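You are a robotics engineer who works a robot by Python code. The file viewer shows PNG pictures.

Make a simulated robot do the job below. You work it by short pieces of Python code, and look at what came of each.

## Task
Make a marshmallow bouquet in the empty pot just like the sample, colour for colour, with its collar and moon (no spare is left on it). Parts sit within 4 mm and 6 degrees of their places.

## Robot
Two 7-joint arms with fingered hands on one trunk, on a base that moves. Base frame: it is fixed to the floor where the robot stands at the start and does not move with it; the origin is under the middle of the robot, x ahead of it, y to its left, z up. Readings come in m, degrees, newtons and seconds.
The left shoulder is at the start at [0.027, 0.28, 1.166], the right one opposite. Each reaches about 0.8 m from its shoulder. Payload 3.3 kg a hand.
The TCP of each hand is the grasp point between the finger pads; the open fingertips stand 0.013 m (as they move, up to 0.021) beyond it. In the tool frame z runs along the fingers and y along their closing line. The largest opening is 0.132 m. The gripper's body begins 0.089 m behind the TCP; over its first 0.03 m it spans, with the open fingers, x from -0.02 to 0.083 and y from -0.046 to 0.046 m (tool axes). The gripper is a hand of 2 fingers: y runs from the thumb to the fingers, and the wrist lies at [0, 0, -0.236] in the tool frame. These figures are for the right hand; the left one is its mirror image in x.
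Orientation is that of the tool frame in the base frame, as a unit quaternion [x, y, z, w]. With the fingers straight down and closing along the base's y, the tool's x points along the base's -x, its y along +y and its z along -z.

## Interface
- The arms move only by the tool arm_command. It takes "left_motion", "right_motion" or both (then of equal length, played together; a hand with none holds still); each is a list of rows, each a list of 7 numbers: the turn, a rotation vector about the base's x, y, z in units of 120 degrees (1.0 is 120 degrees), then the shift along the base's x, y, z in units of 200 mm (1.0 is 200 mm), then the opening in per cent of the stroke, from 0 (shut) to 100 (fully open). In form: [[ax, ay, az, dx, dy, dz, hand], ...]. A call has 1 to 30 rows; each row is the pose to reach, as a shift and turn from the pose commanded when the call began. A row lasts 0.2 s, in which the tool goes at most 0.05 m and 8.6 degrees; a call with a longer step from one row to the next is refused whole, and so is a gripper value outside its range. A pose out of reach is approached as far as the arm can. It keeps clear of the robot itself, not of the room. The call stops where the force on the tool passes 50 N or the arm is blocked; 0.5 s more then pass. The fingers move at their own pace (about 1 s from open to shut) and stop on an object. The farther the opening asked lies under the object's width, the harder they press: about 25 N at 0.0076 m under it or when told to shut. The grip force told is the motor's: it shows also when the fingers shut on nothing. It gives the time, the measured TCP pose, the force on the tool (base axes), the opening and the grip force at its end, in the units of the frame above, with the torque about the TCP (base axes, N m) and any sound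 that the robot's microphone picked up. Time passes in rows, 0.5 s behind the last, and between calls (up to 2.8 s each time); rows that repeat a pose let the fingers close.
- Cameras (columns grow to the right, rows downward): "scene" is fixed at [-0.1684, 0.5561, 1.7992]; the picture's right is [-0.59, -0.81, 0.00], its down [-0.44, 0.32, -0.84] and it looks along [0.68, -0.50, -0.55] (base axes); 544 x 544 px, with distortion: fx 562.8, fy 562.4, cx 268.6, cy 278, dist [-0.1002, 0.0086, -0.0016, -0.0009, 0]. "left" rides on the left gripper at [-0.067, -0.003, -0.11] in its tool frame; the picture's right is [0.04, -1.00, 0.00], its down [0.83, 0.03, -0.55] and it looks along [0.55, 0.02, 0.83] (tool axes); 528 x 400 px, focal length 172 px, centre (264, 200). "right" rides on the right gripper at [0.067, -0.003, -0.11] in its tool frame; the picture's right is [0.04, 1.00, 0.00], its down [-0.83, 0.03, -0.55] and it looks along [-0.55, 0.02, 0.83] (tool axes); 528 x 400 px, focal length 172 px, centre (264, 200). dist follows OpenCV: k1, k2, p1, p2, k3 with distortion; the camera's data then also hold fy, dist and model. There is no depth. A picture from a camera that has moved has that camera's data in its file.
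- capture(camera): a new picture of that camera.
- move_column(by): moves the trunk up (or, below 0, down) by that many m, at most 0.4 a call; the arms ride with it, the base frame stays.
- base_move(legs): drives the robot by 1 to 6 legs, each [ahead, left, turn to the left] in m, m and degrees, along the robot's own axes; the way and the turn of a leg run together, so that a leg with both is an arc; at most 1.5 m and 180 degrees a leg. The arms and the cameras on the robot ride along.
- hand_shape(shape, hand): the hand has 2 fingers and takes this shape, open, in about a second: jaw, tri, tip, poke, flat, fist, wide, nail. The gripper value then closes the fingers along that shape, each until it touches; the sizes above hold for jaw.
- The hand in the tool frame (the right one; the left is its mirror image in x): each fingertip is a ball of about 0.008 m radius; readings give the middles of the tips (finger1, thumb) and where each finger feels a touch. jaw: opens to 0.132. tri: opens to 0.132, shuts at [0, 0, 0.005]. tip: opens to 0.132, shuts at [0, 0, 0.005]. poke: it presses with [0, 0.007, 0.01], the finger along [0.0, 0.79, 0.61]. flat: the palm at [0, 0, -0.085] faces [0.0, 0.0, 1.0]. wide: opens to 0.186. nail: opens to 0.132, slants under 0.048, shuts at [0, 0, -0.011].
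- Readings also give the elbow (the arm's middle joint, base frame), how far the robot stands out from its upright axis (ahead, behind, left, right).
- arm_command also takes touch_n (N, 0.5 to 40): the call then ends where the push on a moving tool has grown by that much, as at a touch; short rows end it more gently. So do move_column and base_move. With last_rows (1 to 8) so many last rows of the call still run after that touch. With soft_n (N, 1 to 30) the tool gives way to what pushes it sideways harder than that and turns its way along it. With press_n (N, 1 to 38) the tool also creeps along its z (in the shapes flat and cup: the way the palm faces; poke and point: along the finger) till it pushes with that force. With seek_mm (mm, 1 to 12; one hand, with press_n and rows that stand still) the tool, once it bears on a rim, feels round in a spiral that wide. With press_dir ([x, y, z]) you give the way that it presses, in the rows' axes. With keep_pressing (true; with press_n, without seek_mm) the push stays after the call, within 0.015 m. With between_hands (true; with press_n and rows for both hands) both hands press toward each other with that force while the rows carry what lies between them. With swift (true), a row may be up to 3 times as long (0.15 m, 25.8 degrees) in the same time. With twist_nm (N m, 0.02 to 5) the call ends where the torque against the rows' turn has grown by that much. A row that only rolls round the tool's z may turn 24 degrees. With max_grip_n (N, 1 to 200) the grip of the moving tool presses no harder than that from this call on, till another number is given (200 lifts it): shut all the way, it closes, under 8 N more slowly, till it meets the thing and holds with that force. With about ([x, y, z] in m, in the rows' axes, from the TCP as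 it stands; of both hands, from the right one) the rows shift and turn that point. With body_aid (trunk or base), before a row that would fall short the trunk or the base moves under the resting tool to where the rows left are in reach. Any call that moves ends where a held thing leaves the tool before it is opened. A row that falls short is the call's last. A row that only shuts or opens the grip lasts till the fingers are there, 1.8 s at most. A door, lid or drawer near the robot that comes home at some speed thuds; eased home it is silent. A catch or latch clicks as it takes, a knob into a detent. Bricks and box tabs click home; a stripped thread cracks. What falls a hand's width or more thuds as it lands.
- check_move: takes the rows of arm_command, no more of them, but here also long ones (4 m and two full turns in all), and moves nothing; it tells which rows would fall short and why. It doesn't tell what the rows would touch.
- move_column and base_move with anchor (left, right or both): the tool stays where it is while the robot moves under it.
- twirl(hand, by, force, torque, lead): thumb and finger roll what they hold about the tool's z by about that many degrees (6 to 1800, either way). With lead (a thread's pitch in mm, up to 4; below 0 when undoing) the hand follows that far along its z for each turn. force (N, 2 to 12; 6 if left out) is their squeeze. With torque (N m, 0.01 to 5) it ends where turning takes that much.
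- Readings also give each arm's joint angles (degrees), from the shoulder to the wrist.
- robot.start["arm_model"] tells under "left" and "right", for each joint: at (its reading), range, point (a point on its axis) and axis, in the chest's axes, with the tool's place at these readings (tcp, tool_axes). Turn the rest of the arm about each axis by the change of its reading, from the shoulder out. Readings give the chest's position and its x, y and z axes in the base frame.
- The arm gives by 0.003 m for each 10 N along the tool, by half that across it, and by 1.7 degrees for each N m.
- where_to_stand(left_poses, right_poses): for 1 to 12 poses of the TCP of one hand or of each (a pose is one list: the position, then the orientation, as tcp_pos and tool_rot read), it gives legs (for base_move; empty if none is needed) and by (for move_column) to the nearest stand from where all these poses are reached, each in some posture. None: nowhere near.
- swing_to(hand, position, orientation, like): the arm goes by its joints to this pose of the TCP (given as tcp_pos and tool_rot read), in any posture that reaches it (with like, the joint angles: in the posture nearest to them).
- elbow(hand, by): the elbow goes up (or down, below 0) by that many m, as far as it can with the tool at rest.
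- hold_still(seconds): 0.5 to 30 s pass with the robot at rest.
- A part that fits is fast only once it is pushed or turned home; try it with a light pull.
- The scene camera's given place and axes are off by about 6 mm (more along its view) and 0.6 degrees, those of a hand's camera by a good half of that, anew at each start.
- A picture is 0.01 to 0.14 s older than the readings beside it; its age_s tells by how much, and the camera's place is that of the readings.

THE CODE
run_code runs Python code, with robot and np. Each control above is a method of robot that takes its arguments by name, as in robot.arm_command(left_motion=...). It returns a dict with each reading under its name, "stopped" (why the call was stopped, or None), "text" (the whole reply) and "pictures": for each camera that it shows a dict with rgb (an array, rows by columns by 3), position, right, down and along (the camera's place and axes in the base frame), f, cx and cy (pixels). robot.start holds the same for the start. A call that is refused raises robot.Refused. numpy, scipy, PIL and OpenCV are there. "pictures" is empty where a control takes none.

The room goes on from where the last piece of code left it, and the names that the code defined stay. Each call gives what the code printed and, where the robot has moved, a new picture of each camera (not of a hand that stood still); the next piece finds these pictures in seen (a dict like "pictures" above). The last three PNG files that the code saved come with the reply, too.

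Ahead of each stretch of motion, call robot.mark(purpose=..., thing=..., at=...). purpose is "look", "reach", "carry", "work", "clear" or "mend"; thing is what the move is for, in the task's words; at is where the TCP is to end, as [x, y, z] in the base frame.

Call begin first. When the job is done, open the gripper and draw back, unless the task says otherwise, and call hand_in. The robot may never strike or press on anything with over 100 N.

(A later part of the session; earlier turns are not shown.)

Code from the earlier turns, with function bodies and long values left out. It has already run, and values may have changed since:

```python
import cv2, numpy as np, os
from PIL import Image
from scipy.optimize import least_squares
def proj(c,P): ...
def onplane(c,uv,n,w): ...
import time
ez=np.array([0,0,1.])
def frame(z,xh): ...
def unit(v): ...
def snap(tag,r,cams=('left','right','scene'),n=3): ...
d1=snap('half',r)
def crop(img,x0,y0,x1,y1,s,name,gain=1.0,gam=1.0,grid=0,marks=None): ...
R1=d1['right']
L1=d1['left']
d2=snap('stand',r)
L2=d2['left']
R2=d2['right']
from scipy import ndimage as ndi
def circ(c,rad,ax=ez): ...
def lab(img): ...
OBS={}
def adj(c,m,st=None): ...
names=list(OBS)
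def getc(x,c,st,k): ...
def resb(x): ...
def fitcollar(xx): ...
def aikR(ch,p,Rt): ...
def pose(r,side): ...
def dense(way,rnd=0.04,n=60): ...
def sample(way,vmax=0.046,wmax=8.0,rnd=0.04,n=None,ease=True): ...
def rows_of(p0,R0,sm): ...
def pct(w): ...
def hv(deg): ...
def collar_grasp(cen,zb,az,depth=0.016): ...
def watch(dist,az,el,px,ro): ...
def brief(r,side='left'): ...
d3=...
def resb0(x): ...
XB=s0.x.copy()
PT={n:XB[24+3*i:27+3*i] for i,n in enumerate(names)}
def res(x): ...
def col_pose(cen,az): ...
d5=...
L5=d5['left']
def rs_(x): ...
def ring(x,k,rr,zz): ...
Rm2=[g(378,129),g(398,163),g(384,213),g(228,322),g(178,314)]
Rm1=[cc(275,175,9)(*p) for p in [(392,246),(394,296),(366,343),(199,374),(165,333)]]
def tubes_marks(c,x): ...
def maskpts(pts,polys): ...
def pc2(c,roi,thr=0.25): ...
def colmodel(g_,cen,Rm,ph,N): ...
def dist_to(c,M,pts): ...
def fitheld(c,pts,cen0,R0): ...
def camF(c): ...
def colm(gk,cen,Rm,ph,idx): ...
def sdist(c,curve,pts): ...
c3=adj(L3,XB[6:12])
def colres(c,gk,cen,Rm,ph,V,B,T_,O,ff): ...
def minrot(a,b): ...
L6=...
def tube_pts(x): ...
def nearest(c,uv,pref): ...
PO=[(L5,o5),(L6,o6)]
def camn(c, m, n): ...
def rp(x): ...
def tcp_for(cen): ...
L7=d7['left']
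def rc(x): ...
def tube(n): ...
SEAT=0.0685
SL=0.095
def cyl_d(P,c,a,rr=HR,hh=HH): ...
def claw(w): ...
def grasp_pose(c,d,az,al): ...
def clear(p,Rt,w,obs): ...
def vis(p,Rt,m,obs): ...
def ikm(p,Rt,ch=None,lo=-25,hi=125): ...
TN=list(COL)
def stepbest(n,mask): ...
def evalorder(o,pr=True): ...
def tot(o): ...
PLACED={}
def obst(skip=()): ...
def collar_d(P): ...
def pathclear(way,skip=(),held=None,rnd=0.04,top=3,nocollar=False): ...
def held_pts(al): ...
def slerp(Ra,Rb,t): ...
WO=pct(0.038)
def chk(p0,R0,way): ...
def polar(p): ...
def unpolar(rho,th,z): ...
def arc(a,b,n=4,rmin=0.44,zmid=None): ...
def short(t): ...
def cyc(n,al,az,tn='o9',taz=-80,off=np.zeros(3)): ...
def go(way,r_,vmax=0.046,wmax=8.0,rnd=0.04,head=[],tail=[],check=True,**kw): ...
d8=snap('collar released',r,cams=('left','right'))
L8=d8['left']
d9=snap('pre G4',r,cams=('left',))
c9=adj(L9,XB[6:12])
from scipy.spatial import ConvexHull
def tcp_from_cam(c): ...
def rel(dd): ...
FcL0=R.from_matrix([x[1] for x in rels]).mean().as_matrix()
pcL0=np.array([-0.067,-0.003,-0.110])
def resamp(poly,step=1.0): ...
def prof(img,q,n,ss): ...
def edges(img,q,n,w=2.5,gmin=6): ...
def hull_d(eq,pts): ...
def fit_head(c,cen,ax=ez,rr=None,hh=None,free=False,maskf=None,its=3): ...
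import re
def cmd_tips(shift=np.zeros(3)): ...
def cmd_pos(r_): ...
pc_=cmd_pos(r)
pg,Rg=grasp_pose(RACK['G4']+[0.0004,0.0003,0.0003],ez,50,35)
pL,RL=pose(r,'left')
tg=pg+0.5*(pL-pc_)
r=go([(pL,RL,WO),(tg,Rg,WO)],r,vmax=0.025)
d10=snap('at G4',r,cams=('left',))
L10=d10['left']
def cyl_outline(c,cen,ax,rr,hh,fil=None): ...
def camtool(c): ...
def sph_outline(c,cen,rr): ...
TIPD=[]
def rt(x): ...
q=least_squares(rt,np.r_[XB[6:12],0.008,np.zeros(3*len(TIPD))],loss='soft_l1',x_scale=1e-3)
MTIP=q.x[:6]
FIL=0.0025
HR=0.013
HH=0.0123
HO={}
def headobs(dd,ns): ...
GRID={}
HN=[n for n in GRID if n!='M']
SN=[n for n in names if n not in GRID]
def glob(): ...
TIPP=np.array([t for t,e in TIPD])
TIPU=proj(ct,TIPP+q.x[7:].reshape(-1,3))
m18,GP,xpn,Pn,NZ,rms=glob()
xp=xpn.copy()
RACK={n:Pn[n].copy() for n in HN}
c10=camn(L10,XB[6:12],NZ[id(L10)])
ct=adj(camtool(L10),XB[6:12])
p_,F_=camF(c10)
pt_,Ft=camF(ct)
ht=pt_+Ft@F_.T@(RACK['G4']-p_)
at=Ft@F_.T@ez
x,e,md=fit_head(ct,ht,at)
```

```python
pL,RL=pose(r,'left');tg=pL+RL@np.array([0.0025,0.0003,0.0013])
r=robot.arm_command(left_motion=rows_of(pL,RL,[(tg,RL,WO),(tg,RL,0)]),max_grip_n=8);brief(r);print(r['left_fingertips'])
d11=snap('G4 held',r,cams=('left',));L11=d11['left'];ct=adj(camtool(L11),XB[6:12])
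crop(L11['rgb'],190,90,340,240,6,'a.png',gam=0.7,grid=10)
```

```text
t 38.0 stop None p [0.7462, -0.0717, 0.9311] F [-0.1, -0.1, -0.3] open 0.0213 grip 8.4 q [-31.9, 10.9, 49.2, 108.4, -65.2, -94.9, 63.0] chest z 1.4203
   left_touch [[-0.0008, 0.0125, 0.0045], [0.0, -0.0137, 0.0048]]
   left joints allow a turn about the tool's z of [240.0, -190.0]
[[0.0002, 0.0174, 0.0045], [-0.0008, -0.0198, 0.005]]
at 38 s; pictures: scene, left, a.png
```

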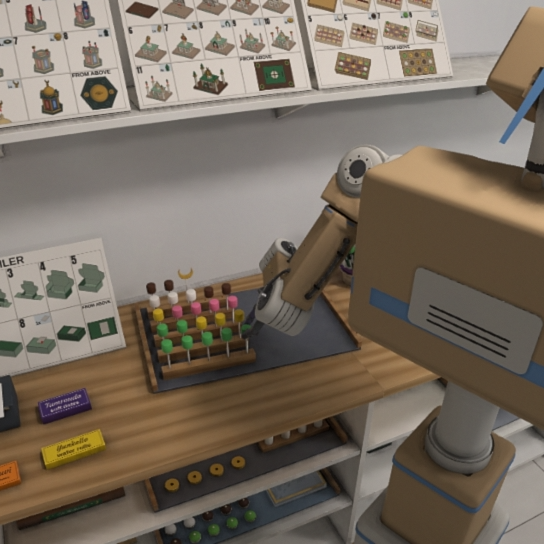

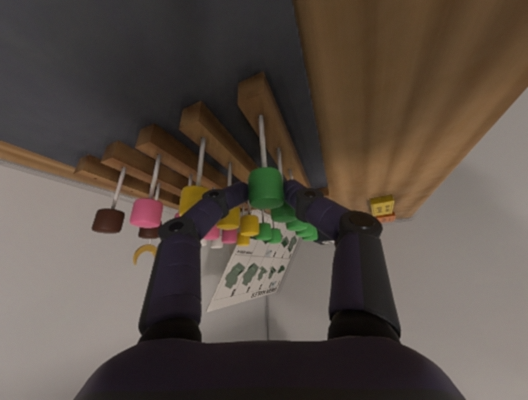

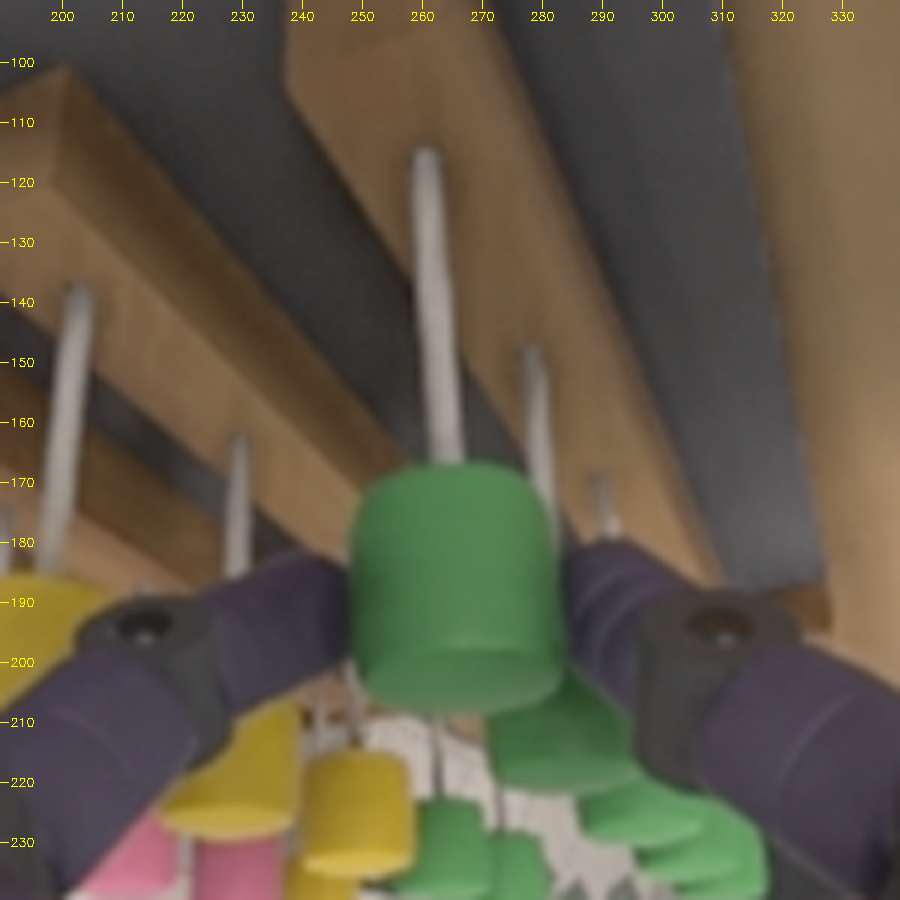

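```python
x,e,md=fit_head(ct,np.array([-0.001,-0.001,0.0066]),at);print('head in tool',x,md);H0=x[:3].copy()
cw=adj(L11,XB[6:12]);print('bar top',onplane(cw,(260.6,115.5),hv(50),RACK['G4']@hv(50)))
def carry_way(r_,al,tn,taz,gap=0.008,lift=0.034,zmid=1.065):
    p0,R0=pose(r_,'left');m,d=tube(tn);pi_,Ri=grasp_pose(m+(SL+gap)*d,d,taz,al)
    b=(p0+lift*ez,R0,0);b2=(p0+(lift+0.012)*ez,R0,0);c=(pi_+0.03*d+0.012*ez,Ri,0)
    return [(p0,R0,0),b2]+arc(b2,c,zmid=zmid)+[c,(pi_,Ri,0)]
way=carry_way(r,35,'o9',-80,gap=0.015)
print(pathclear(way,skip=('G4','o9'),held=held_pts(35),top=6,rnd=[0.015]+[0.04]*4+[0.02]),chk(*pose(r,'left'),way[1:]))
```

```text
head in tool [-0.0024 -0.0016  0.0046  0.013   0.0123] 0.2918066801295254
bar top [ 0.7487 -0.0721  0.8493]
[('table', np.float64(2.0), np.float64(0.0)), ('Y2', np.float64(8.0), np.float64(0.13)), ('G3', np.float64(19.3), np.float64(0.0)), ('Y2s', np.float64(19.5), np.float64(0.13)), ('sample', np.float64(27.5), np.float64(0.71)), ('to8', np.float64(30.8), np.float64(1.0))] every row is in reach
at 38 s; pictures: scene
```

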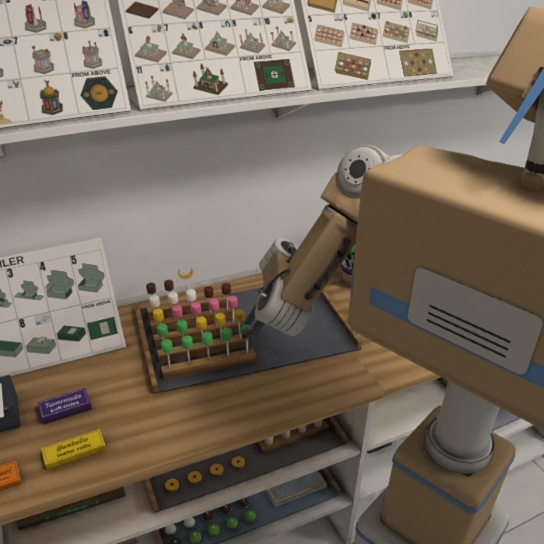

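```python
p0,R0=pose(r,'left');m,d=tube('o9');pi_,Ri=grasp_pose(m+(SL+0.015)*d,d,-80,35)
b2=(p0+0.045*ez,R0,0);v=(p0+np.array([0.05,-0.07,0.08]),slerp(R0,Ri,0.15),0);c=(pi_+0.025*d+0.012*ez,Ri,0)
way=[(p0,R0,0),b2,v]+arc(v,c,n=3,zmid=1.065)+[c,(pi_,Ri,0)];rn=[0.015]+[0.04]*4+[0.02]
pcz=pathclear(way,skip=('G4','o9'),held=held_pts(35),top=5,rnd=rn);print(pcz)
robot.mark(purpose='carry',thing='green marshmallow',at=grasp_pose(m+SEAT*d,d,-80,35)[0].tolist())
r=go(way,r,rnd=rn,head=[]);del RACK['G4'];print(pi_,cmd_pos(r))
d12=snap('pre o9',r,cams=('left','right'));L12=d12['left'];c12=adj(L12,XB[6:12]);tp=tube_pts(xp)
crop(L12['rgb'],180,20,350,220,5,'a.png',gam=0.7,grid=10,marks=[(proj(c12,[v for k,v in tp.items() if k[0]!='f']),(255,0,0))])
crop(d12['right']['rgb'],390,120,500,220,9,'b.png',gam=0.8,grid=10)
```

```text
[('table', np.float64(2.0), np.float64(0.0)), ('G3', np.float64(19.3), np.float64(0.0)), ('Y2', np.float64(23.4), np.float64(0.0)), ('sample', np.float64(28.2), np.float64(0.71)), ('to8', np.float64(29.5), np.float64(1.0))]
20 rows t 43.1 stop None p [0.5911, -0.6689, 1.0196] F [-0.6, -0.6, -0.9] open 0.0212 grip 7.6 q [49.9, 9.8, 7.3, 44.9, -50.0, -81.1, -51.5] chest z 1.4206
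   left_touch [[-0.0008, 0.0117, 0.0046], [-0.0005, -0.014, 0.0035]]
   left joints allow a turn about the tool's z of [150.0, -350.0]
[ 0.5904 -0.6694  1.0161] [ 0.5897 -0.67    1.0164]
at 43 s; pictures: scene, left, a.png, b.png
```

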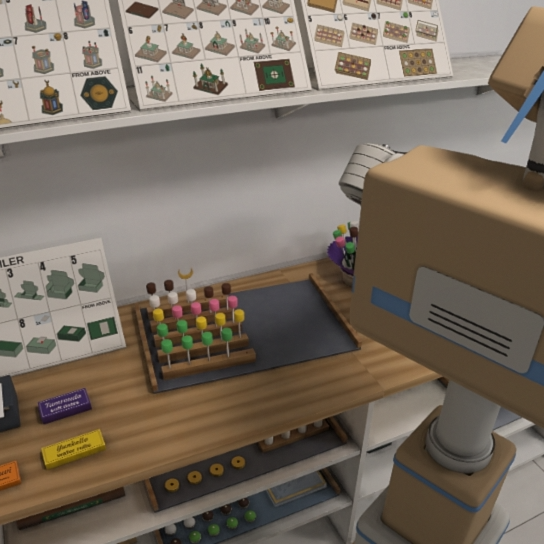

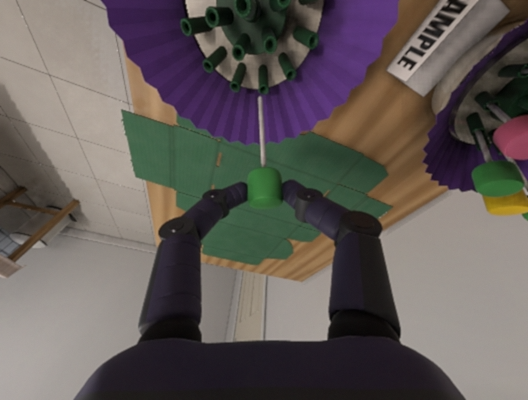

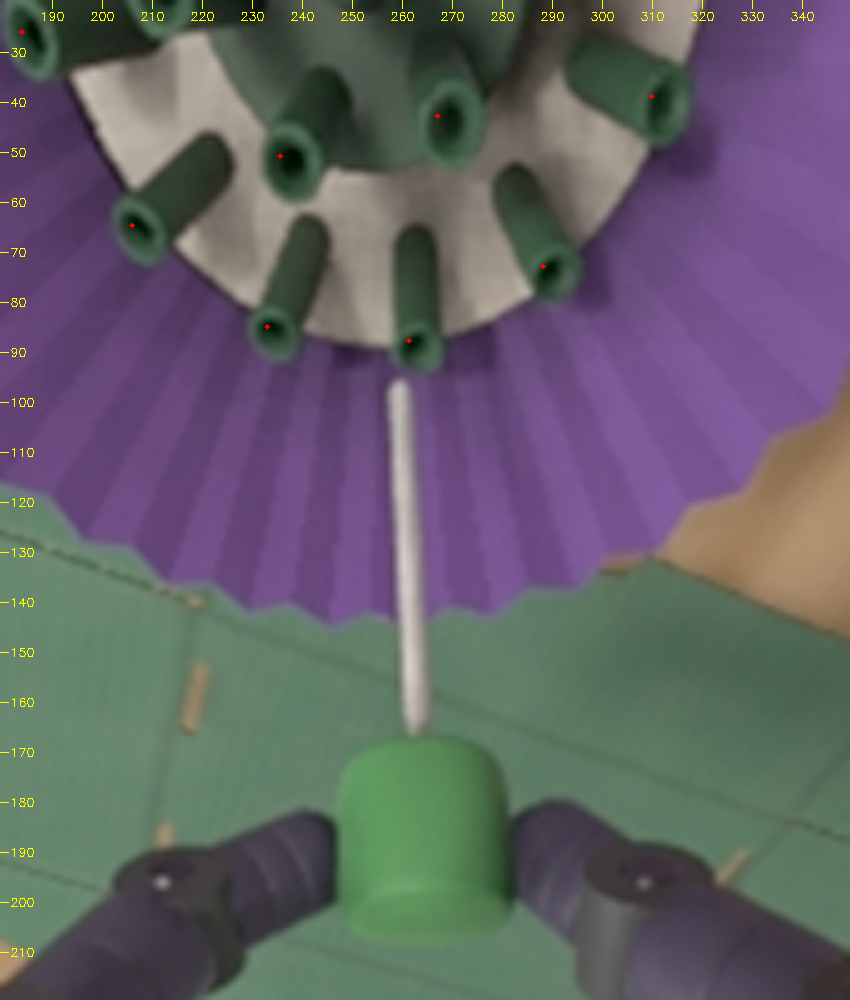

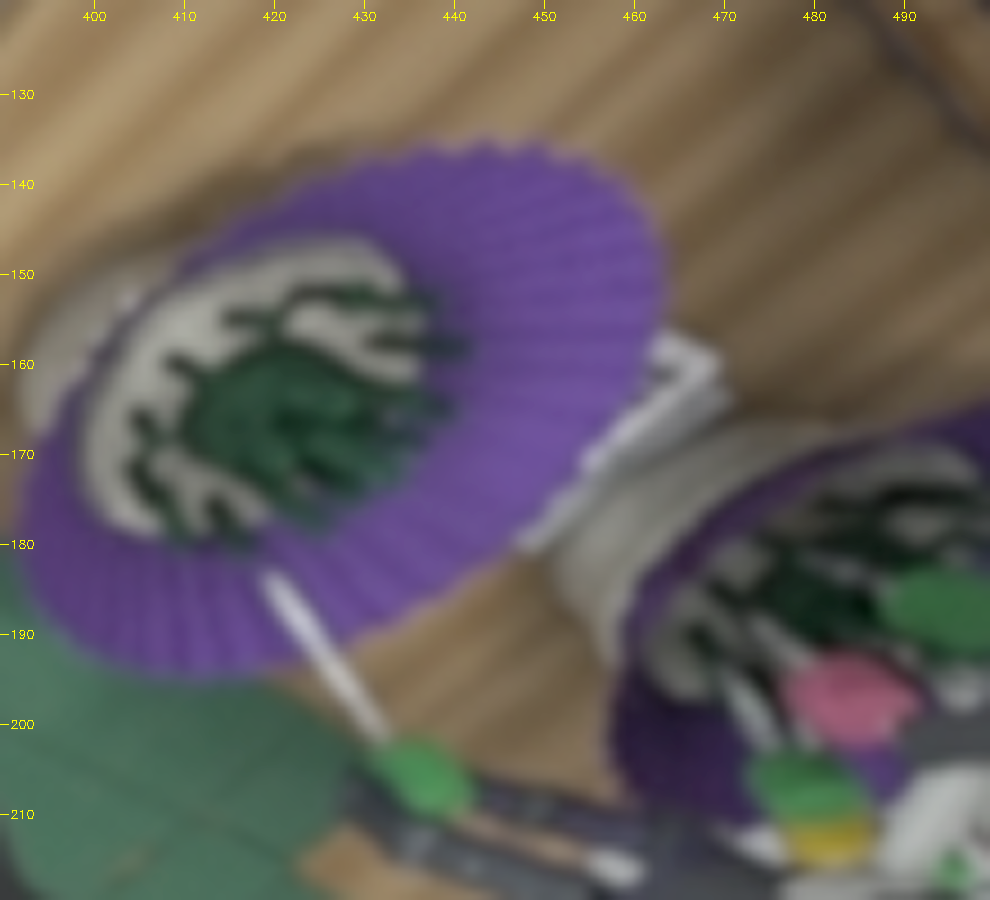

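```python
TR=0.005;SR=0.002
def body_outline(c,b,step=1.0,cap=False):
    cen,ax,rr,hh,fil=b
    F=frame(ax,[1,0.1,0.05]);th=np.linspace(0,2*np.pi,48,endpoint=False);rg=np.cos(th)[:,None]*F[:,0]+np.sin(th)[:,None]*F[:,1]
    if cap: V=cen+hh*ax+rr*rg;a=proj(c,V)
    else:
        P=np.vstack([cen+(rr-fil+fil*np.cos(t))*rg+s*(hh-fil+fil*np.sin(t))*ax for t in (np.radians([0,30,60,90]) if fil>0 else [0]) for s in (1,-1)])
        a=proj(c,P);hv_=ConvexHull(a).vertices;V=P[hv_];a=a[hv_]
    V=np.vstack([V,V[:1]]);a=np.vstack([a,a[:1]]);s=np.r_[0,np.cumsum(np.linalg.norm(np.diff(a,axis=0),axis=1))];t=np.linspace(0,s[-1],max(8,int(s[-1]/step)),endpoint=False)
    P=np.stack([np.interp(t,s,V[:,k]) for k in range(3)],1);q=proj(c,P);tn=unit(np.roll(q,-1,0)-np.roll(q,1,0));n=np.stack([tn[:,1],-tn[:,0]],1)
    if ((q-q.mean(0))*n).sum()<0:n=-n
    return P,q,n
def visible(c,P,bodies,spheres=None,marg=0.0006,L=None):
    o=np.array(c['position']);D=np.linalg.norm(o-P,axis=1);u=(o-P)/D[:,None];ts=np.r_[np.arange(0.001,0.03,0.002),np.arange(0.03,0.15,0.003)]
    X=(P[:,None]+ts[None,:,None]*u[:,None]).reshape(-1,3);ok=np.ones(len(P),bool)
    for cen,ax,rr,hh,fil in bodies:
        w=cen-P;tt=(w*u).sum(1);near=np.linalg.norm(w-tt[:,None]*u,axis=1)<np.hypot(rr,hh)+marg
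        if near.any(): ok[near]&=cyl_d(X.reshape(len(P),-1,3)[near].reshape(-1,3),cen,ax,rr,hh).reshape(near.sum(),-1).min(1)>marg
    if spheres is not None:
        for s in spheres:
            w=s[:3]-P;tt=(w*u).sum(1);ok&=(np.linalg.norm(w-tt[:,None]*u,axis=1)>s[3]+0.001)|(tt<-s[3])|(tt>D)
    q=proj(c,P);H,W=c['rgb'].shape[:2];return ok&(q[:,0]>4)&(q[:,1]>4)&(q[:,0]<W-5)&(q[:,1]<H-5)
# pot parameters: cx,cy,phi,r_om,z_om,tilt_o,r_im,z_im,tilt_i,z_c,tube radius
PP=np.array([xp[0],xp[1],xp[2],xp[3],xp[4],23.5,xp[7],xp[8],12.0,xp[9],0.005])
def tube(n,pp=None):
    pp=PP if pp is None else pp
    if n=='c': return np.array([pp[0],pp[1],pp[9]]),ez.copy()
    e=hv(pp[2]+30*int(n[1:]));rr,zz,t=pp[3:6] if n[0]=='o' else pp[6:9];t=np.radians(t)
    return np.array([pp[0],pp[1],zz])+rr*e,e*np.sin(t)+ez*np.cos(t)
ALLT=TN+['c']
def tube_body(n,pp=None):
    m,d=tube(n,pp);Lb=0.03 if n[0]=='o' else 0.03 if n[0]=='i' else 0.05;return (m-Lb/2*d,d,(PP if pp is None else pp)[10],Lb/2,0)
def hub(): return (np.array([PP[0],PP[1],0.891]),ez,0.031,0.011,0)
def placed_bodies():
    o=[]
    for n,(c_,d_) in PLACED.items(): o+=[(c_,d_,HR if n!='c' else 0.021,HH if n!='c' else 0.021,0),(c_-0.04*d_,d_,SR,0.035,0)]
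    return o
def hand_spheres(c,w):
    p,Rt=tcp_from_cam(c);C=claw(w)[:36];return np.c_[p+C[:,:3]@Rt.T,C[:,3]]
def pot_edges(c,extra=[],spheres=None,w=2.0,collar=True):
    B={n:tube_body(n) for n in ALLT};out=[]
    for n,b in B.items():
        m,d=tube(n);others=[v for k,v in B.items() if k!=n]+[hub()]+placed_bodies()+extra
        P,q,nn=body_outline(c,b);s=(P-m)@d;k=s>-0.022
        facing=unit(np.array(c['position'])-m)@d
        if facing>0.3:
            P2,q2,n2=body_outline(c,b,cap=True);far=((P2-m)@(np.array(c['position'])-m))>0.3*b[2]*np.linalg.norm(np.cross(np.array(c['position'])-m,d))
            P,q,nn=np.vstack([P[k],P2[far]]),np.vstack([q[k],q2[far]]),np.vstack([nn[k],n2[far]])
        else: P,q,nn=P[k],q[k],nn[k]
        k=visible(c,P,others,spheres)
        if collar:
            o=np.array(c['position']);X=P[:,None]+np.linspace(0,1,50)[None,:,None]*(o-P)[:,None];k&=collar_d(X.reshape(-1,3)).reshape(len(P),-1).min(1)>0.003
        if k.sum()<3: continue
        P,q,nn=P[k],q[k],nn[k];e,ok=edges(c['rgb'],q,nn,w=w,gmin=7)
        Ft=frame(d,np.cross(ez,d)+[1e-6,0,0]);loc=(P-m)@Ft;loc[:,:2]/=b[2]
        if ok.any(): out.append((n,loc[ok],nn[ok],e[ok]))
    return out
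def pot_res(c,E,pp=None):
    o=[]
    for n,loc,nn,e in E:
        m,d=tube(n,pp);Ft=frame(d,np.cross(ez,d)+[1e-6,0,0]);rr=(PP if pp is None else pp)[10];P=m+(loc*[rr,rr,1])@Ft.T;o.append(((proj(c,P)-e)*nn).sum(1))
    return np.concatenate(o)
NS=np.r_[[.0007]*3,[.0017]*3]
def locate(Lraw,extra=[],spheres=None,n0=None,**kw):
    n=np.zeros(6) if n0 is None else n0
    for w in (3.0,2.0,1.5):
        E=pot_edges(camn(Lraw,XB[6:12],n),extra,spheres,w,**kw)
        q=least_squares(lambda n:np.r_[np.arcsinh(pot_res(camn(Lraw,XB[6:12],n),E)/0.35)*0.45,n/NS],n,x_scale=1e-3);n=q.x
    return n,E
def stick_bodies(c_,d_): return [(c_,d_,HR,HH,FIL),(c_-d_*SL/2,d_,SR,SL/2,0)]
pT,RT=tcp_from_cam(L12);ex=stick_bodies(pT+RT@H0,RT@(-at))
n12,E=locate(L12,ex,hand_spheres(L12,0.022));cn=camn(L12,XB[6:12],n12);print(n12,np.median(np.abs(pot_res(cn,E))),sum(len(e[3]) for e in E))
crop(L12['rgb'],170,0,335,110,6,'a.png',gam=0.7,marks=[(body_outline(cn,tube_body(n),cap=True)[1],(255,255,0),'l') for n in ALLT]+[(e[3],(255,0,0)) for e in E])
```

```text
[-0.0018  0.0005 -0.0014 -0.0003  0.002   0.0015] 0.27032974825365474 528
at 43 s; pictures: a.png
```

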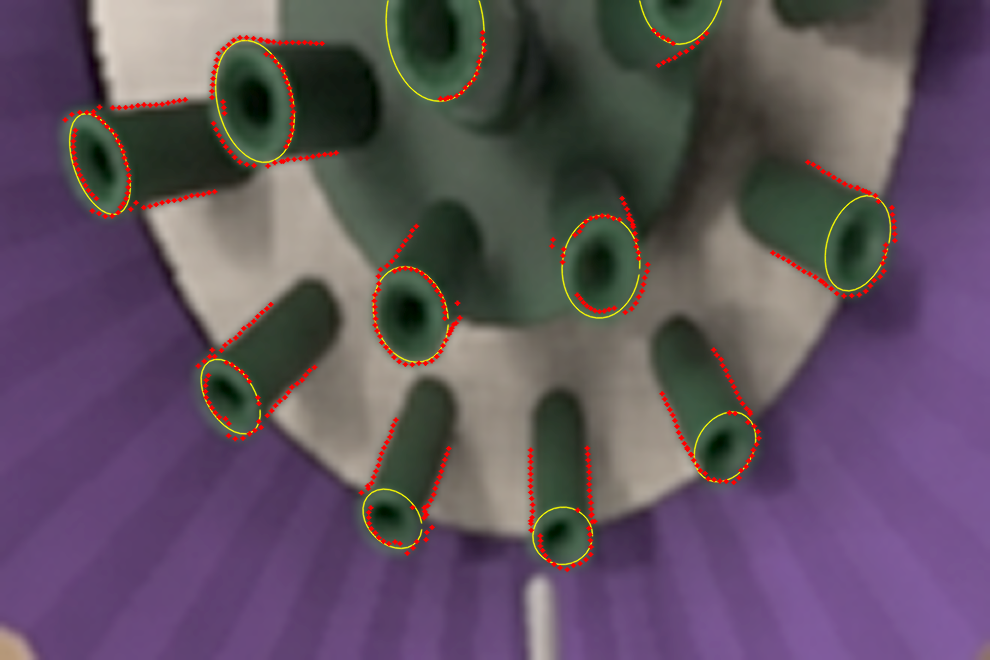

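```python
_pe=pot_edges
def pot_edges(c,extra=[],spheres=None,w=2.0,collar=True):
    out=[]
    for n,loc,nn,e in _pe(c,extra,spheres,w,collar):
        v=prof(c['rgb'],e,nn,np.array([-1.3]))[:,0];k=(v[:,1]>1.08*v[:,0])&(v[:,1]>1.05*v[:,2])
        if k.any(): out.append((n,loc[k],nn[k],e[k]))
    return out
PICS=[dict(L=L5,ex=[],sp=None,collar=False,pl={}),dict(L=L6,ex=[],sp=None,collar=False,pl={}),dict(L=L7,ex=[],sp=hand_spheres(L7,0),collar=True,pl={}),dict(L=L8,ex=[],sp=hand_spheres(L8,0.024),collar=True,pl={}),dict(L=L12,ex=ex,sp=hand_spheres(L12,0.022),collar=True,pl={})]
def refine_pot(mount=True):
    global PP,PLACED,XB
    keep=PLACED
    for p in PICS:
        PLACED=p['pl'];p['n'],p['E']=locate(p['L'],p['ex'],p['sp'],p.get('n'),collar=p['collar'])
    PLACED=keep;m0=m18[6:12]
    def rf(x):
        o=[np.arcsinh(pot_res(camn(p['L'],x[11:17],x[17+6*j:23+6*j]),p['E'],x[:11])/0.35)*0.45 for j,p in enumerate(PICS)]
        return np.r_[np.concatenate(o),(x[11:17]-m0)/np.r_[[.0006]*3,[.0025]*3],x[17:]/np.tile(NS,len(PICS))]
    x0=np.r_[PP,XB[6:12],np.concatenate([p['n'] for p in PICS])];sc=np.full(len(x0),1e-3);sc[[2,5,8]]=0.3
    q=least_squares(rf,x0,x_scale=sc,max_nfev=12);PP=q.x[:11].copy();XB[6:12]=q.x[11:17]
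    for j,p in enumerate(PICS): p['n']=q.x[17+6*j:23+6*j].copy()
    print(PP,XB[6:12],np.median(np.abs(q.fun)))
t0=time.time();refine_pot();refine_pot();print(time.time()-t0)
for p in PICS: print(p['n']*1000)
R12=d12['right'];cr=adj(R12,XB[12:18])
crop(R12['rgb'],395,140,450,205,14,'a.png',gam=0.7,marks=[(body_outline(cr,tube_body(n),step=0.3)[1],(255,255,0),'l') for n in TN if n[0]=='o'])
```

```text
[ 0.5595 -0.5771 18.7973  0.0557  0.9079 22.6862  0.026   0.9306 11.2201  0.951   0.0051] [-0.0004 -0.001   0.0024 -0.0023  0.0024  0.001 ] 0.34247472127416856
[ 0.5598 -0.5773 18.7549  0.0558  0.9079 22.7355  0.026   0.9308 10.7003  0.9511  0.0051] [-0.0004 -0.001   0.0024 -0.0024  0.0021  0.001 ] 0.35473347593638715
46.23096489906311
[-0.3894 -0.0598 -0.3168  0.0905  0.6759  0.5572]
[ 0.3195  0.3322 -0.4545  0.7543 -0.5328 -0.5124]
[ 0.7998 -0.0837  0.6682 -0.1853 -1.4337 -0.2674]
[-0.5913  0.2004  0.2621 -0.4616  0.6566 -0.0001]
[-0.1375 -0.3909 -0.1584  0.0114  0.3175  0.6111]
at 43 s; pictures: a.png
```

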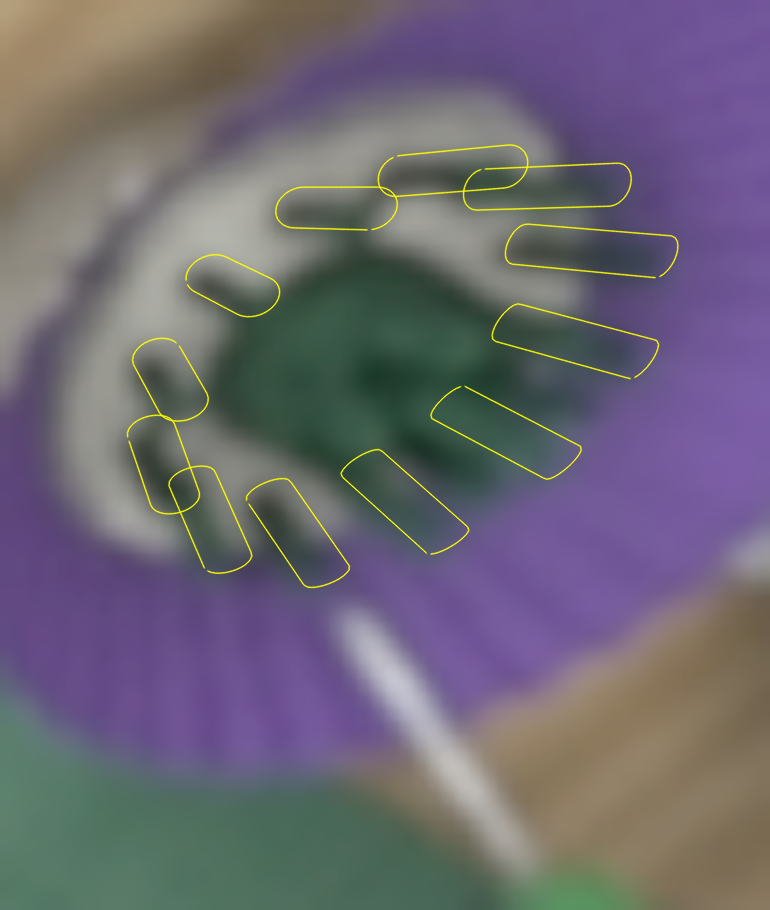

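```python
PP[5]=23.0;PP[8]=11.5
def rmask(c,polys,roi,up=8):
    x0,y0,x1,y1=roi;m=np.zeros(((y1-y0)*up,(x1-x0)*up),np.uint8)
    for p in polys: cv2.fillConvexPoly(m,np.round(((cv2.convexHull(np.float32(p))[:,0]-[x0,y0]+.5)*up-.5)*16).astype(np.int32),1,shift=4)
    return m.astype(np.float32)
def shiftcam(c,s): c=dict(c);c['cx']=c['cx']+s[0];c['cy']=c['cy']+s[1];return c
def tapered(c,n):
    m,d=tube(n);return proj(c,np.vstack([circ(m,0.005,d)[::20],circ(m-(0.031 if n!='c' else 0.05)*d,0.0039,d)[::20]]))
cr2=adj(R2,XB[12:18]);roi=(398,146,446,186);I=R2['rgb'][roi[1]:roi[3],roi[0]:roi[2]].astype(float).reshape(-1,3)
mg_=rmask(cr2,[tapered(cr2,n) for n in ALLT]+[body_outline(cr2,hub())[1]],roi);mw=rmask(cr2,[body_outline(cr2,(np.array([PP[0],PP[1],0.868]),ez,0.0698,0.003,0))[1],body_outline(cr2,(np.array([PP[0],PP[1],0.875]),ez,0.060,0.005,0))[1]],roi)*(1-mg_)
def dn(m,s,sg): 
    m=ndi.shift(ndi.gaussian_filter(m,sg*8),(s[1]*8,s[0]*8),order=1,mode='nearest');return m.reshape(m.shape[0]//8,8,-1,8).mean((1,3)).ravel()
def rf(x):
    a,w=dn(mg_,x-1,x[2]),dn(mw,x-1,x[2]);A=np.stack([a,w,1-a-w],1);return (I-A@np.linalg.lstsq(A,I,rcond=None)[0]).ravel()
q=least_squares(rf,[1,1,1.0],diff_step=0.02,loss='soft_l1',f_scale=10);RSH=q.x[:2]-1;print(RSH,q.x[2],np.std(q.fun))
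RREF=shiftcam(cr2,RSH)
def reg(Rimg,ref=None,roi=(330,60,470,135)):
    """shift of this right picture against the reference, on still background"""
    x0,y0,x1,y1=roi;a=cv2.cvtColor(R2['rgb'],cv2.COLOR_RGB2GRAY).astype(np.float32);b=cv2.cvtColor(Rimg,cv2.COLOR_RGB2GRAY).astype(np.float32)
    m=np.zeros(a.shape,np.uint8);m[120:200,325:352]=1;m[200:270,400:440]=1;m[95:135,370:400]=1;m[225:260,405:470]=0;m[190:300,335:410]=0;m[170:215,285:345]=1
    W=np.eye(2,3,dtype=np.float32);cc0,W=cv2.findTransformECC(a,b,W,cv2.MOTION_TRANSLATION,(3,50,1e-5),m,3);return W[:,2].astype(float),cc0
for dd in (d5,d8,d12): print(reg(dd['right']['rgb']),dd['right']['position']-R2['position'])
def rightcam(Rp):
    c=shiftcam(RREF,reg(Rp['rgb'])[0]);c['rgb']=Rp['rgb'];return c
def stick_edges(c,c_,d_,bodies,spheres,w,head=True,gm=6):
    out=[];Ft=frame(d_,[1,0.1,0.05])
    if head:
        P,q,nn=body_outline(c,(c_,d_,HR,HH,FIL));k=visible(c,P,[],None if spheres is None else spheres*[1,1,1,1]+[0,0,0,-0.001])
        k&=np.abs(np.cross(P-c_,d_)@unit(c_-c['position']))>0.0035 if False else k
        e,ok=edges(c['rgb'],q[k],nn[k],w=w,gmin=gm);out.append(('h',((P[k]-c_)@Ft)[ok],nn[k][ok],e[ok]))
    return out
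def ridge(c,A,B,w=3.0,hw=None,n=24):
    """centre points of a bright stick between 3-D points A and B"""
    P=A+np.linspace(0,1,n)[:,None]*(B-A);q=proj(c,P);t=unit(q[-1]-q[0]);nn=np.tile([t[1],-t[0]],(n,1))
    sd=unit(np.cross(B-A,A-c['position']));hw=np.abs(((proj(c,P+sd*SR)-q)*nn).sum(1))
    ss=np.arange(-9,9.01,0.25);v=prof(c['rgb'],q,nn,ss).min(2);g_=np.gradient(ndi.gaussian_filter1d(v,1.5,axis=1),axis=1);o=[];sc=[]
    for i in range(n):
        h_=max(hw[i],1.4);cs=np.arange(-w,w+.01,0.05);a=np.interp(cs-h_,ss,g_[i]);b=-np.interp(cs+h_,ss,g_[i]);s=np.sqrt(np.maximum(a,0)*np.maximum(b,0));j=np.argmax(s)
        c0=cs[j];E_=[]
        for sg in (-1,1):
            z=np.arange(c0+sg*h_-1,c0+sg*h_+1.01,0.05);gz=np.maximum(-sg*np.interp(z,ss,g_[i]),0)**3+1e-12;E_.append((z*gz).sum()/gz.sum())
        o.append(np.mean(E_));sc.append(s[j]*4)
    return P,q+np.array(o)[:,None]*nn,nn,np.array(sc)
def tipend(c,tip,d_,w=5.0):
    q=proj(c,[tip,tip+0.01*d_]);t=unit(q[0]-q[1]);ss=np.arange(-w-2,w+2.01,0.1);nn=np.array([t[1],-t[0]])
    v=prof(c['rgb'],q[:1]+np.array([-.5,0,.5])[:,None]*nn,np.tile(t,(3,1)),ss).min(2).mean(0);g_=-np.gradient(ndi.gaussian_filter1d(v,3))*10;g_[np.abs(ss)>w]=0;j=np.argmax(g_)
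    return q[0]+ss[j]*t,t,g_[j]
def tip_pt(c,tip,d_):
    # outermost point of the stick's end face as this camera sees it
    v=unit(tip-c['position']);u=unit(v-d_*(v@d_));return tip+u*SR*np.sign(-(v@d_))*(-1)
def fit_stick(cl,cr,c0,d0,bodies,spheres,Lfree=False,pri=0.0015,useR=True,vb=True):
    F0=frame(d0,[1,0.1,0.05]);x=np.r_[c0,0,0,SL]
    def st(x): return x[:3],unit(d0+x[3]*F0[:,0]+x[4]*F0[:,1])
    for it,w in enumerate((5.0,2.5,1.5)):
        c_,d_=st(x);Lx=x[5];D=[];he=stick_edges(cl,c_,d_,bodies,spheres,min(w,3))[0]
        for c,sg in ((cl,0.25),(cr,0.3)):
            if c is None or (c is cr and not useR): continue
            P,e,nn,sc=ridge(c,c_-0.028*d_,c_-(Lx-0.007)*d_,w=w if c is cl else min(w,3));k=(sc>(6 if c is cl else 5))&visible(c,P,bodies,None,marg=0.001 if c is cl else 0.003)
            s=(c_-P)@d_;te=None
            if it>0 and visible(c,np.array([c_-Lx*d_]),bodies,None,marg=0.0003)[0]: te=tipend(c,c_-Lx*d_,d_,w=6 if it==1 else 3)
            D.append((c,s[k],nn[k],e[k],sg,te))
        def rf(x):
            c_,d_=st(x);Ft=frame(d_,[1,0.1,0.05]);o=[np.arcsinh(((proj(cl,c_+he[1]@Ft.T)-he[3])*he[2]).sum(1)/0.3)*0.35]
            for c,s,nn,e,sg,te in D:
                if len(s): o.append(np.arcsinh(((proj(c,c_-s[:,None]*d_)-e)*nn).sum(1)/sg)*(0.5 if c is cl else 0.3))
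                if te is not None and te[2]>8: o.append([np.arcsinh((proj(c,tip_pt(c,c_-x[5]*d_,d_))[0]-te[0])@te[1]/(0.35 if c is cl else 0.7))])
            o+=[(c_-c0)/pri,x[3:5]/0.05,[(x[5]-SL)/(0.01 if Lfree else 0.0002)]];return np.concatenate(o)
        q=least_squares(rf,x,x_scale=[1e-3]*3+[1e-2]*2+[1e-3]);x=q.x
    c_,d_=st(x)
    if vb:
        for c,s,nn,e,sg,te in D:
            rr=((proj(c,c_-s[:,None]*d_)-e)*nn).sum(1) if len(s) else np.zeros(1);print('   line n',len(s),'res %.2f+-%.2f'%(np.median(rr),rr.std()),'tip',None if te is None else (round(float((proj(c,tip_pt(c,c_-x[5]*d_,d_))[0]-te[0])@te[1]),2),round(te[2])))
    return c_,d_,x[5],D,he
cl=camn(L12,XB[6:12],PICS[-1]['n']);cr=rightcam(R12)
def held_guess(cl,Hc,at):
    p_,F_=camF(cl);pt_,Ft=camF(adj(camtool(cl),XB[6:12]));Rw=F_@Ft.T;return p_+Rw@(Hc-pt_),-Rw@at,Rw,p_-Rw@pt_
at0=np.array([-np.sin(np.radians(35)),0,np.cos(np.radians(35))])
c0,d0_,Rw,pw=held_guess(cl,np.array([-0.002,-0.0005,0.0055]),at0);print(c0,d0_,at)
TB=[tube_body(n) for n in ALLT]
for useR in (False,True):
    c_,d_,Lx,D,he=fit_stick(cl,cr,c0,d0_,TB,hand_spheres(L12,0.022),Lfree=True,useR=useR)
    m,d=tube('o9');tip=c_-Lx*d_;print('L',Lx,'head in tool',Rw.T@(c_-pw),'axis in tool',Rw.T@d_,'tip-mouth',(tip-m)@d,(tip-m)-d*((tip-m)@d),'angle',np.degrees(np.arccos(d@d_)))
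```

```text
[-0.7637 -0.1877] 1.0041475860582125 15.01965808151328
(array([-0.0893,  0.0518]), 0.9868995458848034) [-0.0019  0.0003  0.    ]
(array([-0.0201,  0.046 ]), 0.998718474463648) [-0.0019  0.0005  0.0001]
(array([-0.0241,  0.0419]), 0.9826715313668112) [-0.0008 -0.0009 -0.0002]
[ 0.5899 -0.6686  1.0135] [ 0.1296 -0.3731  0.9187] [ 0.573  -0.0027 -0.8196]
   line n 24 res -0.06+-0.13 tip (-0.0, 54)
L 0.09691288361240491 head in tool [-0.0019 -0.0006  0.005 ] axis in tool [ 0.5639 -0.0249 -0.8254] tip-mouth 0.016611507928682726 [-0.0046  0.0023  0.0016] angle 1.6913906000047743
   line n 24 res -0.05+-0.13 tip (0.02, 54)
   line n 24 res 0.08+-0.06 tip (-0.3, 30)
L 0.09527582697067899 head in tool [-0.0019 -0.0006  0.0049] axis in tool [ 0.5739 -0.0246 -0.8185] tip-mouth 0.01835455152614074 [-0.0047  0.0035  0.0021] angle 1.6416260540296563
at 43 s; pictures: none, as the robot has not moved
```

```python
SL=0.0952
def align_rows(st,tn,gaps,o=0):
    """rows that put the tip on the tube's line at these heights over its mouth"""
    c_,d_,pw=st['c'],st['d'],st['pw'];m,d=tube(tn);dR=minrot(d_,d);tip=c_-SL*d_
    return rows_of(pw,np.eye(3),[(m+g_*d+dR@(pw-tip),dR,o) for g_ in gaps])
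def measure(tn,r_,al,hint=None,tag='',show=True,useR=True,w=0.022):
    dd=snap('%s %s'%(tag,tn),r_,cams=('left','right'));L=dd['left'];cl0=adj(L,XB[6:12])
    at0=np.array([-np.sin(np.radians(al)),0,np.cos(np.radians(al))]);Hc=np.array([-0.0015,-0.0005,0.0055])
    if hint is not None: Hc,at0=hint['Hc'],-hint['ax']
    c0,d0_,_,_=held_guess(cl0,Hc,at0);sp=hand_spheres(L,w);ex=stick_bodies(c0,d0_);ex[1]=(ex[1][0],ex[1][1],0.005,ex[1][3]+0.003,0)
    n,E=locate(L,ex,sp);cl=camn(L,XB[6:12],n);cr=shiftcam(RREF,[-0.03,0.04]);cr['rgb']=dd['right']['rgb']
    c0,d0_,Rw,pw=held_guess(cl,Hc,at0);bodies=[tube_body(k) for k in ALLT]+placed_bodies()
    c_,d_,Lx,D,he=fit_stick(cl,cr,c0,d0_,bodies,sp,useR=useR)
    m,d=tube(tn);tip=c_-SL*d_;lat=(tip-m)-d*((tip-m)@d);Ft=frame(d,Rw[:,1])
    st=dict(c=c_,d=d_,pw=pw,Rw=Rw,Hc=Rw.T@(c_-pw),ax=Rw.T@d_,gap=(tip-m)@d,lat=lat,cl=cl,cr=cr,pic=dict(L=L,ex=ex,sp=sp,collar=True,pl=dict(PLACED),n=n))
    print('  pot edges',sum(len(e[3]) for e in E),'med %.2f'%np.median(np.abs(pot_res(cl,E))),'n',(n*1000).round(1),'\n  head',(st['Hc']*1000).round(1),'axis',st['ax'].round(3),'gap %.1f'%(st['gap']*1000),'lat(side,fore)',((Ft.T@lat)[:2]*1000).round(1),'angle %.1f'%np.degrees(np.arccos(min(1,d@d_))))
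    if show:
        u=proj(cl,m)[0];x0=int(np.clip(u[0]-55,0,418));y0=int(np.clip(u[1]-45,0,250));y1=int(min(400,max(y0+150,215)));s=5
        mk=[(body_outline(cl,tube_body(tn),cap=True)[1],(255,255,0),'l'),(proj(cl,[c_-0.02*d_,tip]),(255,0,0),'l'),(body_outline(cl,(c_,d_,HR,HH,FIL))[1],(255,0,0),'l')]
        A=crop(L['rgb'],x0,y0,x0+110,y1,s,None,gam=0.7);B=crop(L['rgb'],x0,y0,x0+110,y1,s,None,gam=0.7,marks=mk)
        u=proj(cr,m+0.03*d)[0].astype(int);C=crop(cr['rgb'],u[0]-22,u[1]-25,u[0]+22,u[1]+25,10,None,gam=0.7,marks=[(body_outline(cr,tube_body(tn),step=.3)[1],(255,255,0),'l'),(proj(cr,[c_,tip]),(255,0,0),'l')])
        C=np.vstack([C,np.zeros((A.shape[0]-C.shape[0],C.shape[1],3),np.uint8)]);Image.fromarray(np.hstack([A,B,C])).save('a.png')
    return st
st=dict(c=c_,d=d_,pw=pw,Hc=Rw.T@(c_-pw),ax=Rw.T@d_)
rows=align_rows(st,'o9',[0.011,0.006,0.0035]);print(np.array(rows)[-1])
r=robot.arm_command(left_motion=rows);brief(r)
st=measure('o9',r,35,st)
```

```text
[-0.0004 -0.0127 -0.0051 -0.0001  0.0096 -0.0771  0.    ]
t 44.0 stop None p [0.5911, -0.6669, 1.0027] F [-0.5, 0.8, -1.1] open 0.0212 grip 8.0 q [49.2, 10.4, 2.8, 43.3, -46.5, -77.6, -52.9] chest z 1.4206
   left_touch [[-0.0013, 0.012, 0.0048], [-0.0005, -0.0137, 0.004]]
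   left joints allow a turn about the tool's z of [150.0, -360.0]
   line n 24 res -0.05+-0.16 tip (0.01, 43)
   line n 24 res -0.00+-0.06 tip (-0.36, 39)
  pot edges 536 med 0.28 n [-0.1  0.3 -0.1  0.6  1.5 -0.3] 
  head [-1.4 -0.6  5.4] axis [ 0.581 -0.025 -0.814] gap 2.1 lat(side,fore) [ 0.6 -0.3] angle 0.8
at 44 s; pictures: scene, left, a.png
```

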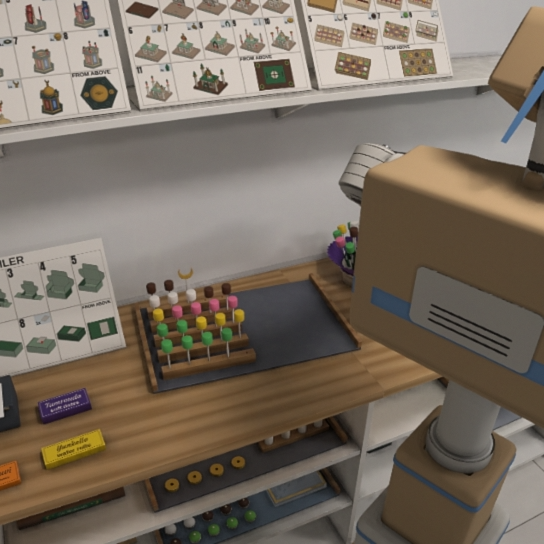

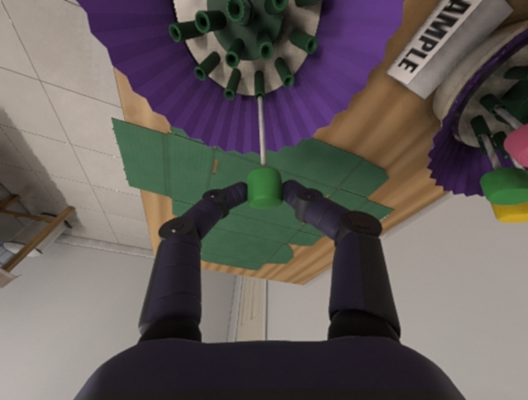

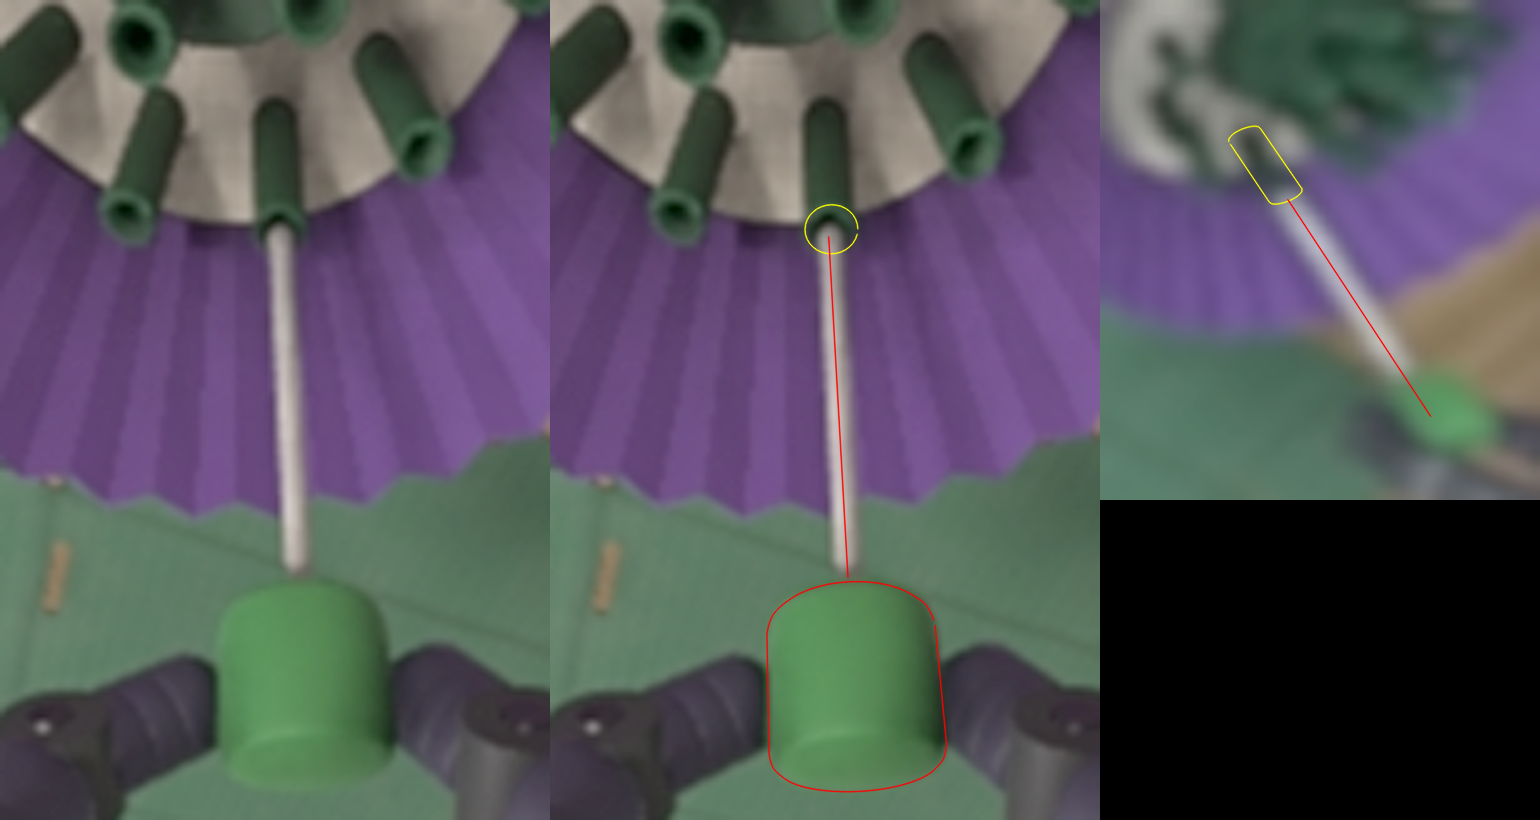

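```python
PICS.append(st['pic'])
robot.mark(purpose='work',thing='green marshmallow',at=grasp_pose(m+SEAT*d,d,-80,35)[0].tolist())
r=robot.arm_command(left_motion=align_rows(st,'o9',[-0.001,-0.005,-0.010,-0.015,-0.020,-0.024,-0.027,-0.030]),touch_n=3);brief(r)
st2=measure('o9',r,35,st,tag='in')
```

```text
t 46.2 stop stopped in row 8 (left hand): the force on the tool changed by as much as was asked; the commanded pose now lies on the row's line, as far along as the tool got p [0.5851, -0.6575, 0.9776] F [-0.3, -0.3, 0.7] open 0.0214 grip 8.0 q [44.6, 11.0, 0.9, 46.7, -46.0, -74.3, -51.8] chest z 1.4206
   left_touch [[-0.0004, 0.0118, 0.0055], [0.0006, -0.015, 0.0038]]
   left joints allow a turn about the tool's z of [220.0, -360.0]
   stopped in row 8 (left hand) the force on the tool changed by as much as was asked; the commanded pose now lies on the row's line, as far along as the tool got
   line n 16 res -0.01+-0.13 tip None
   line n 16 res 0.03+-0.04 tip None
  pot edges 680 med 0.28 n [ 0.1 -0.  -1.2 -0.   2.1  0.4] 
  head [-1.8 -0.6  4.8] axis [ 0.58  -0.027 -0.814] gap -25.3 lat(side,fore) [0.6 0.6] angle 0.4
at 46 s; pictures: scene, left, a.png
```

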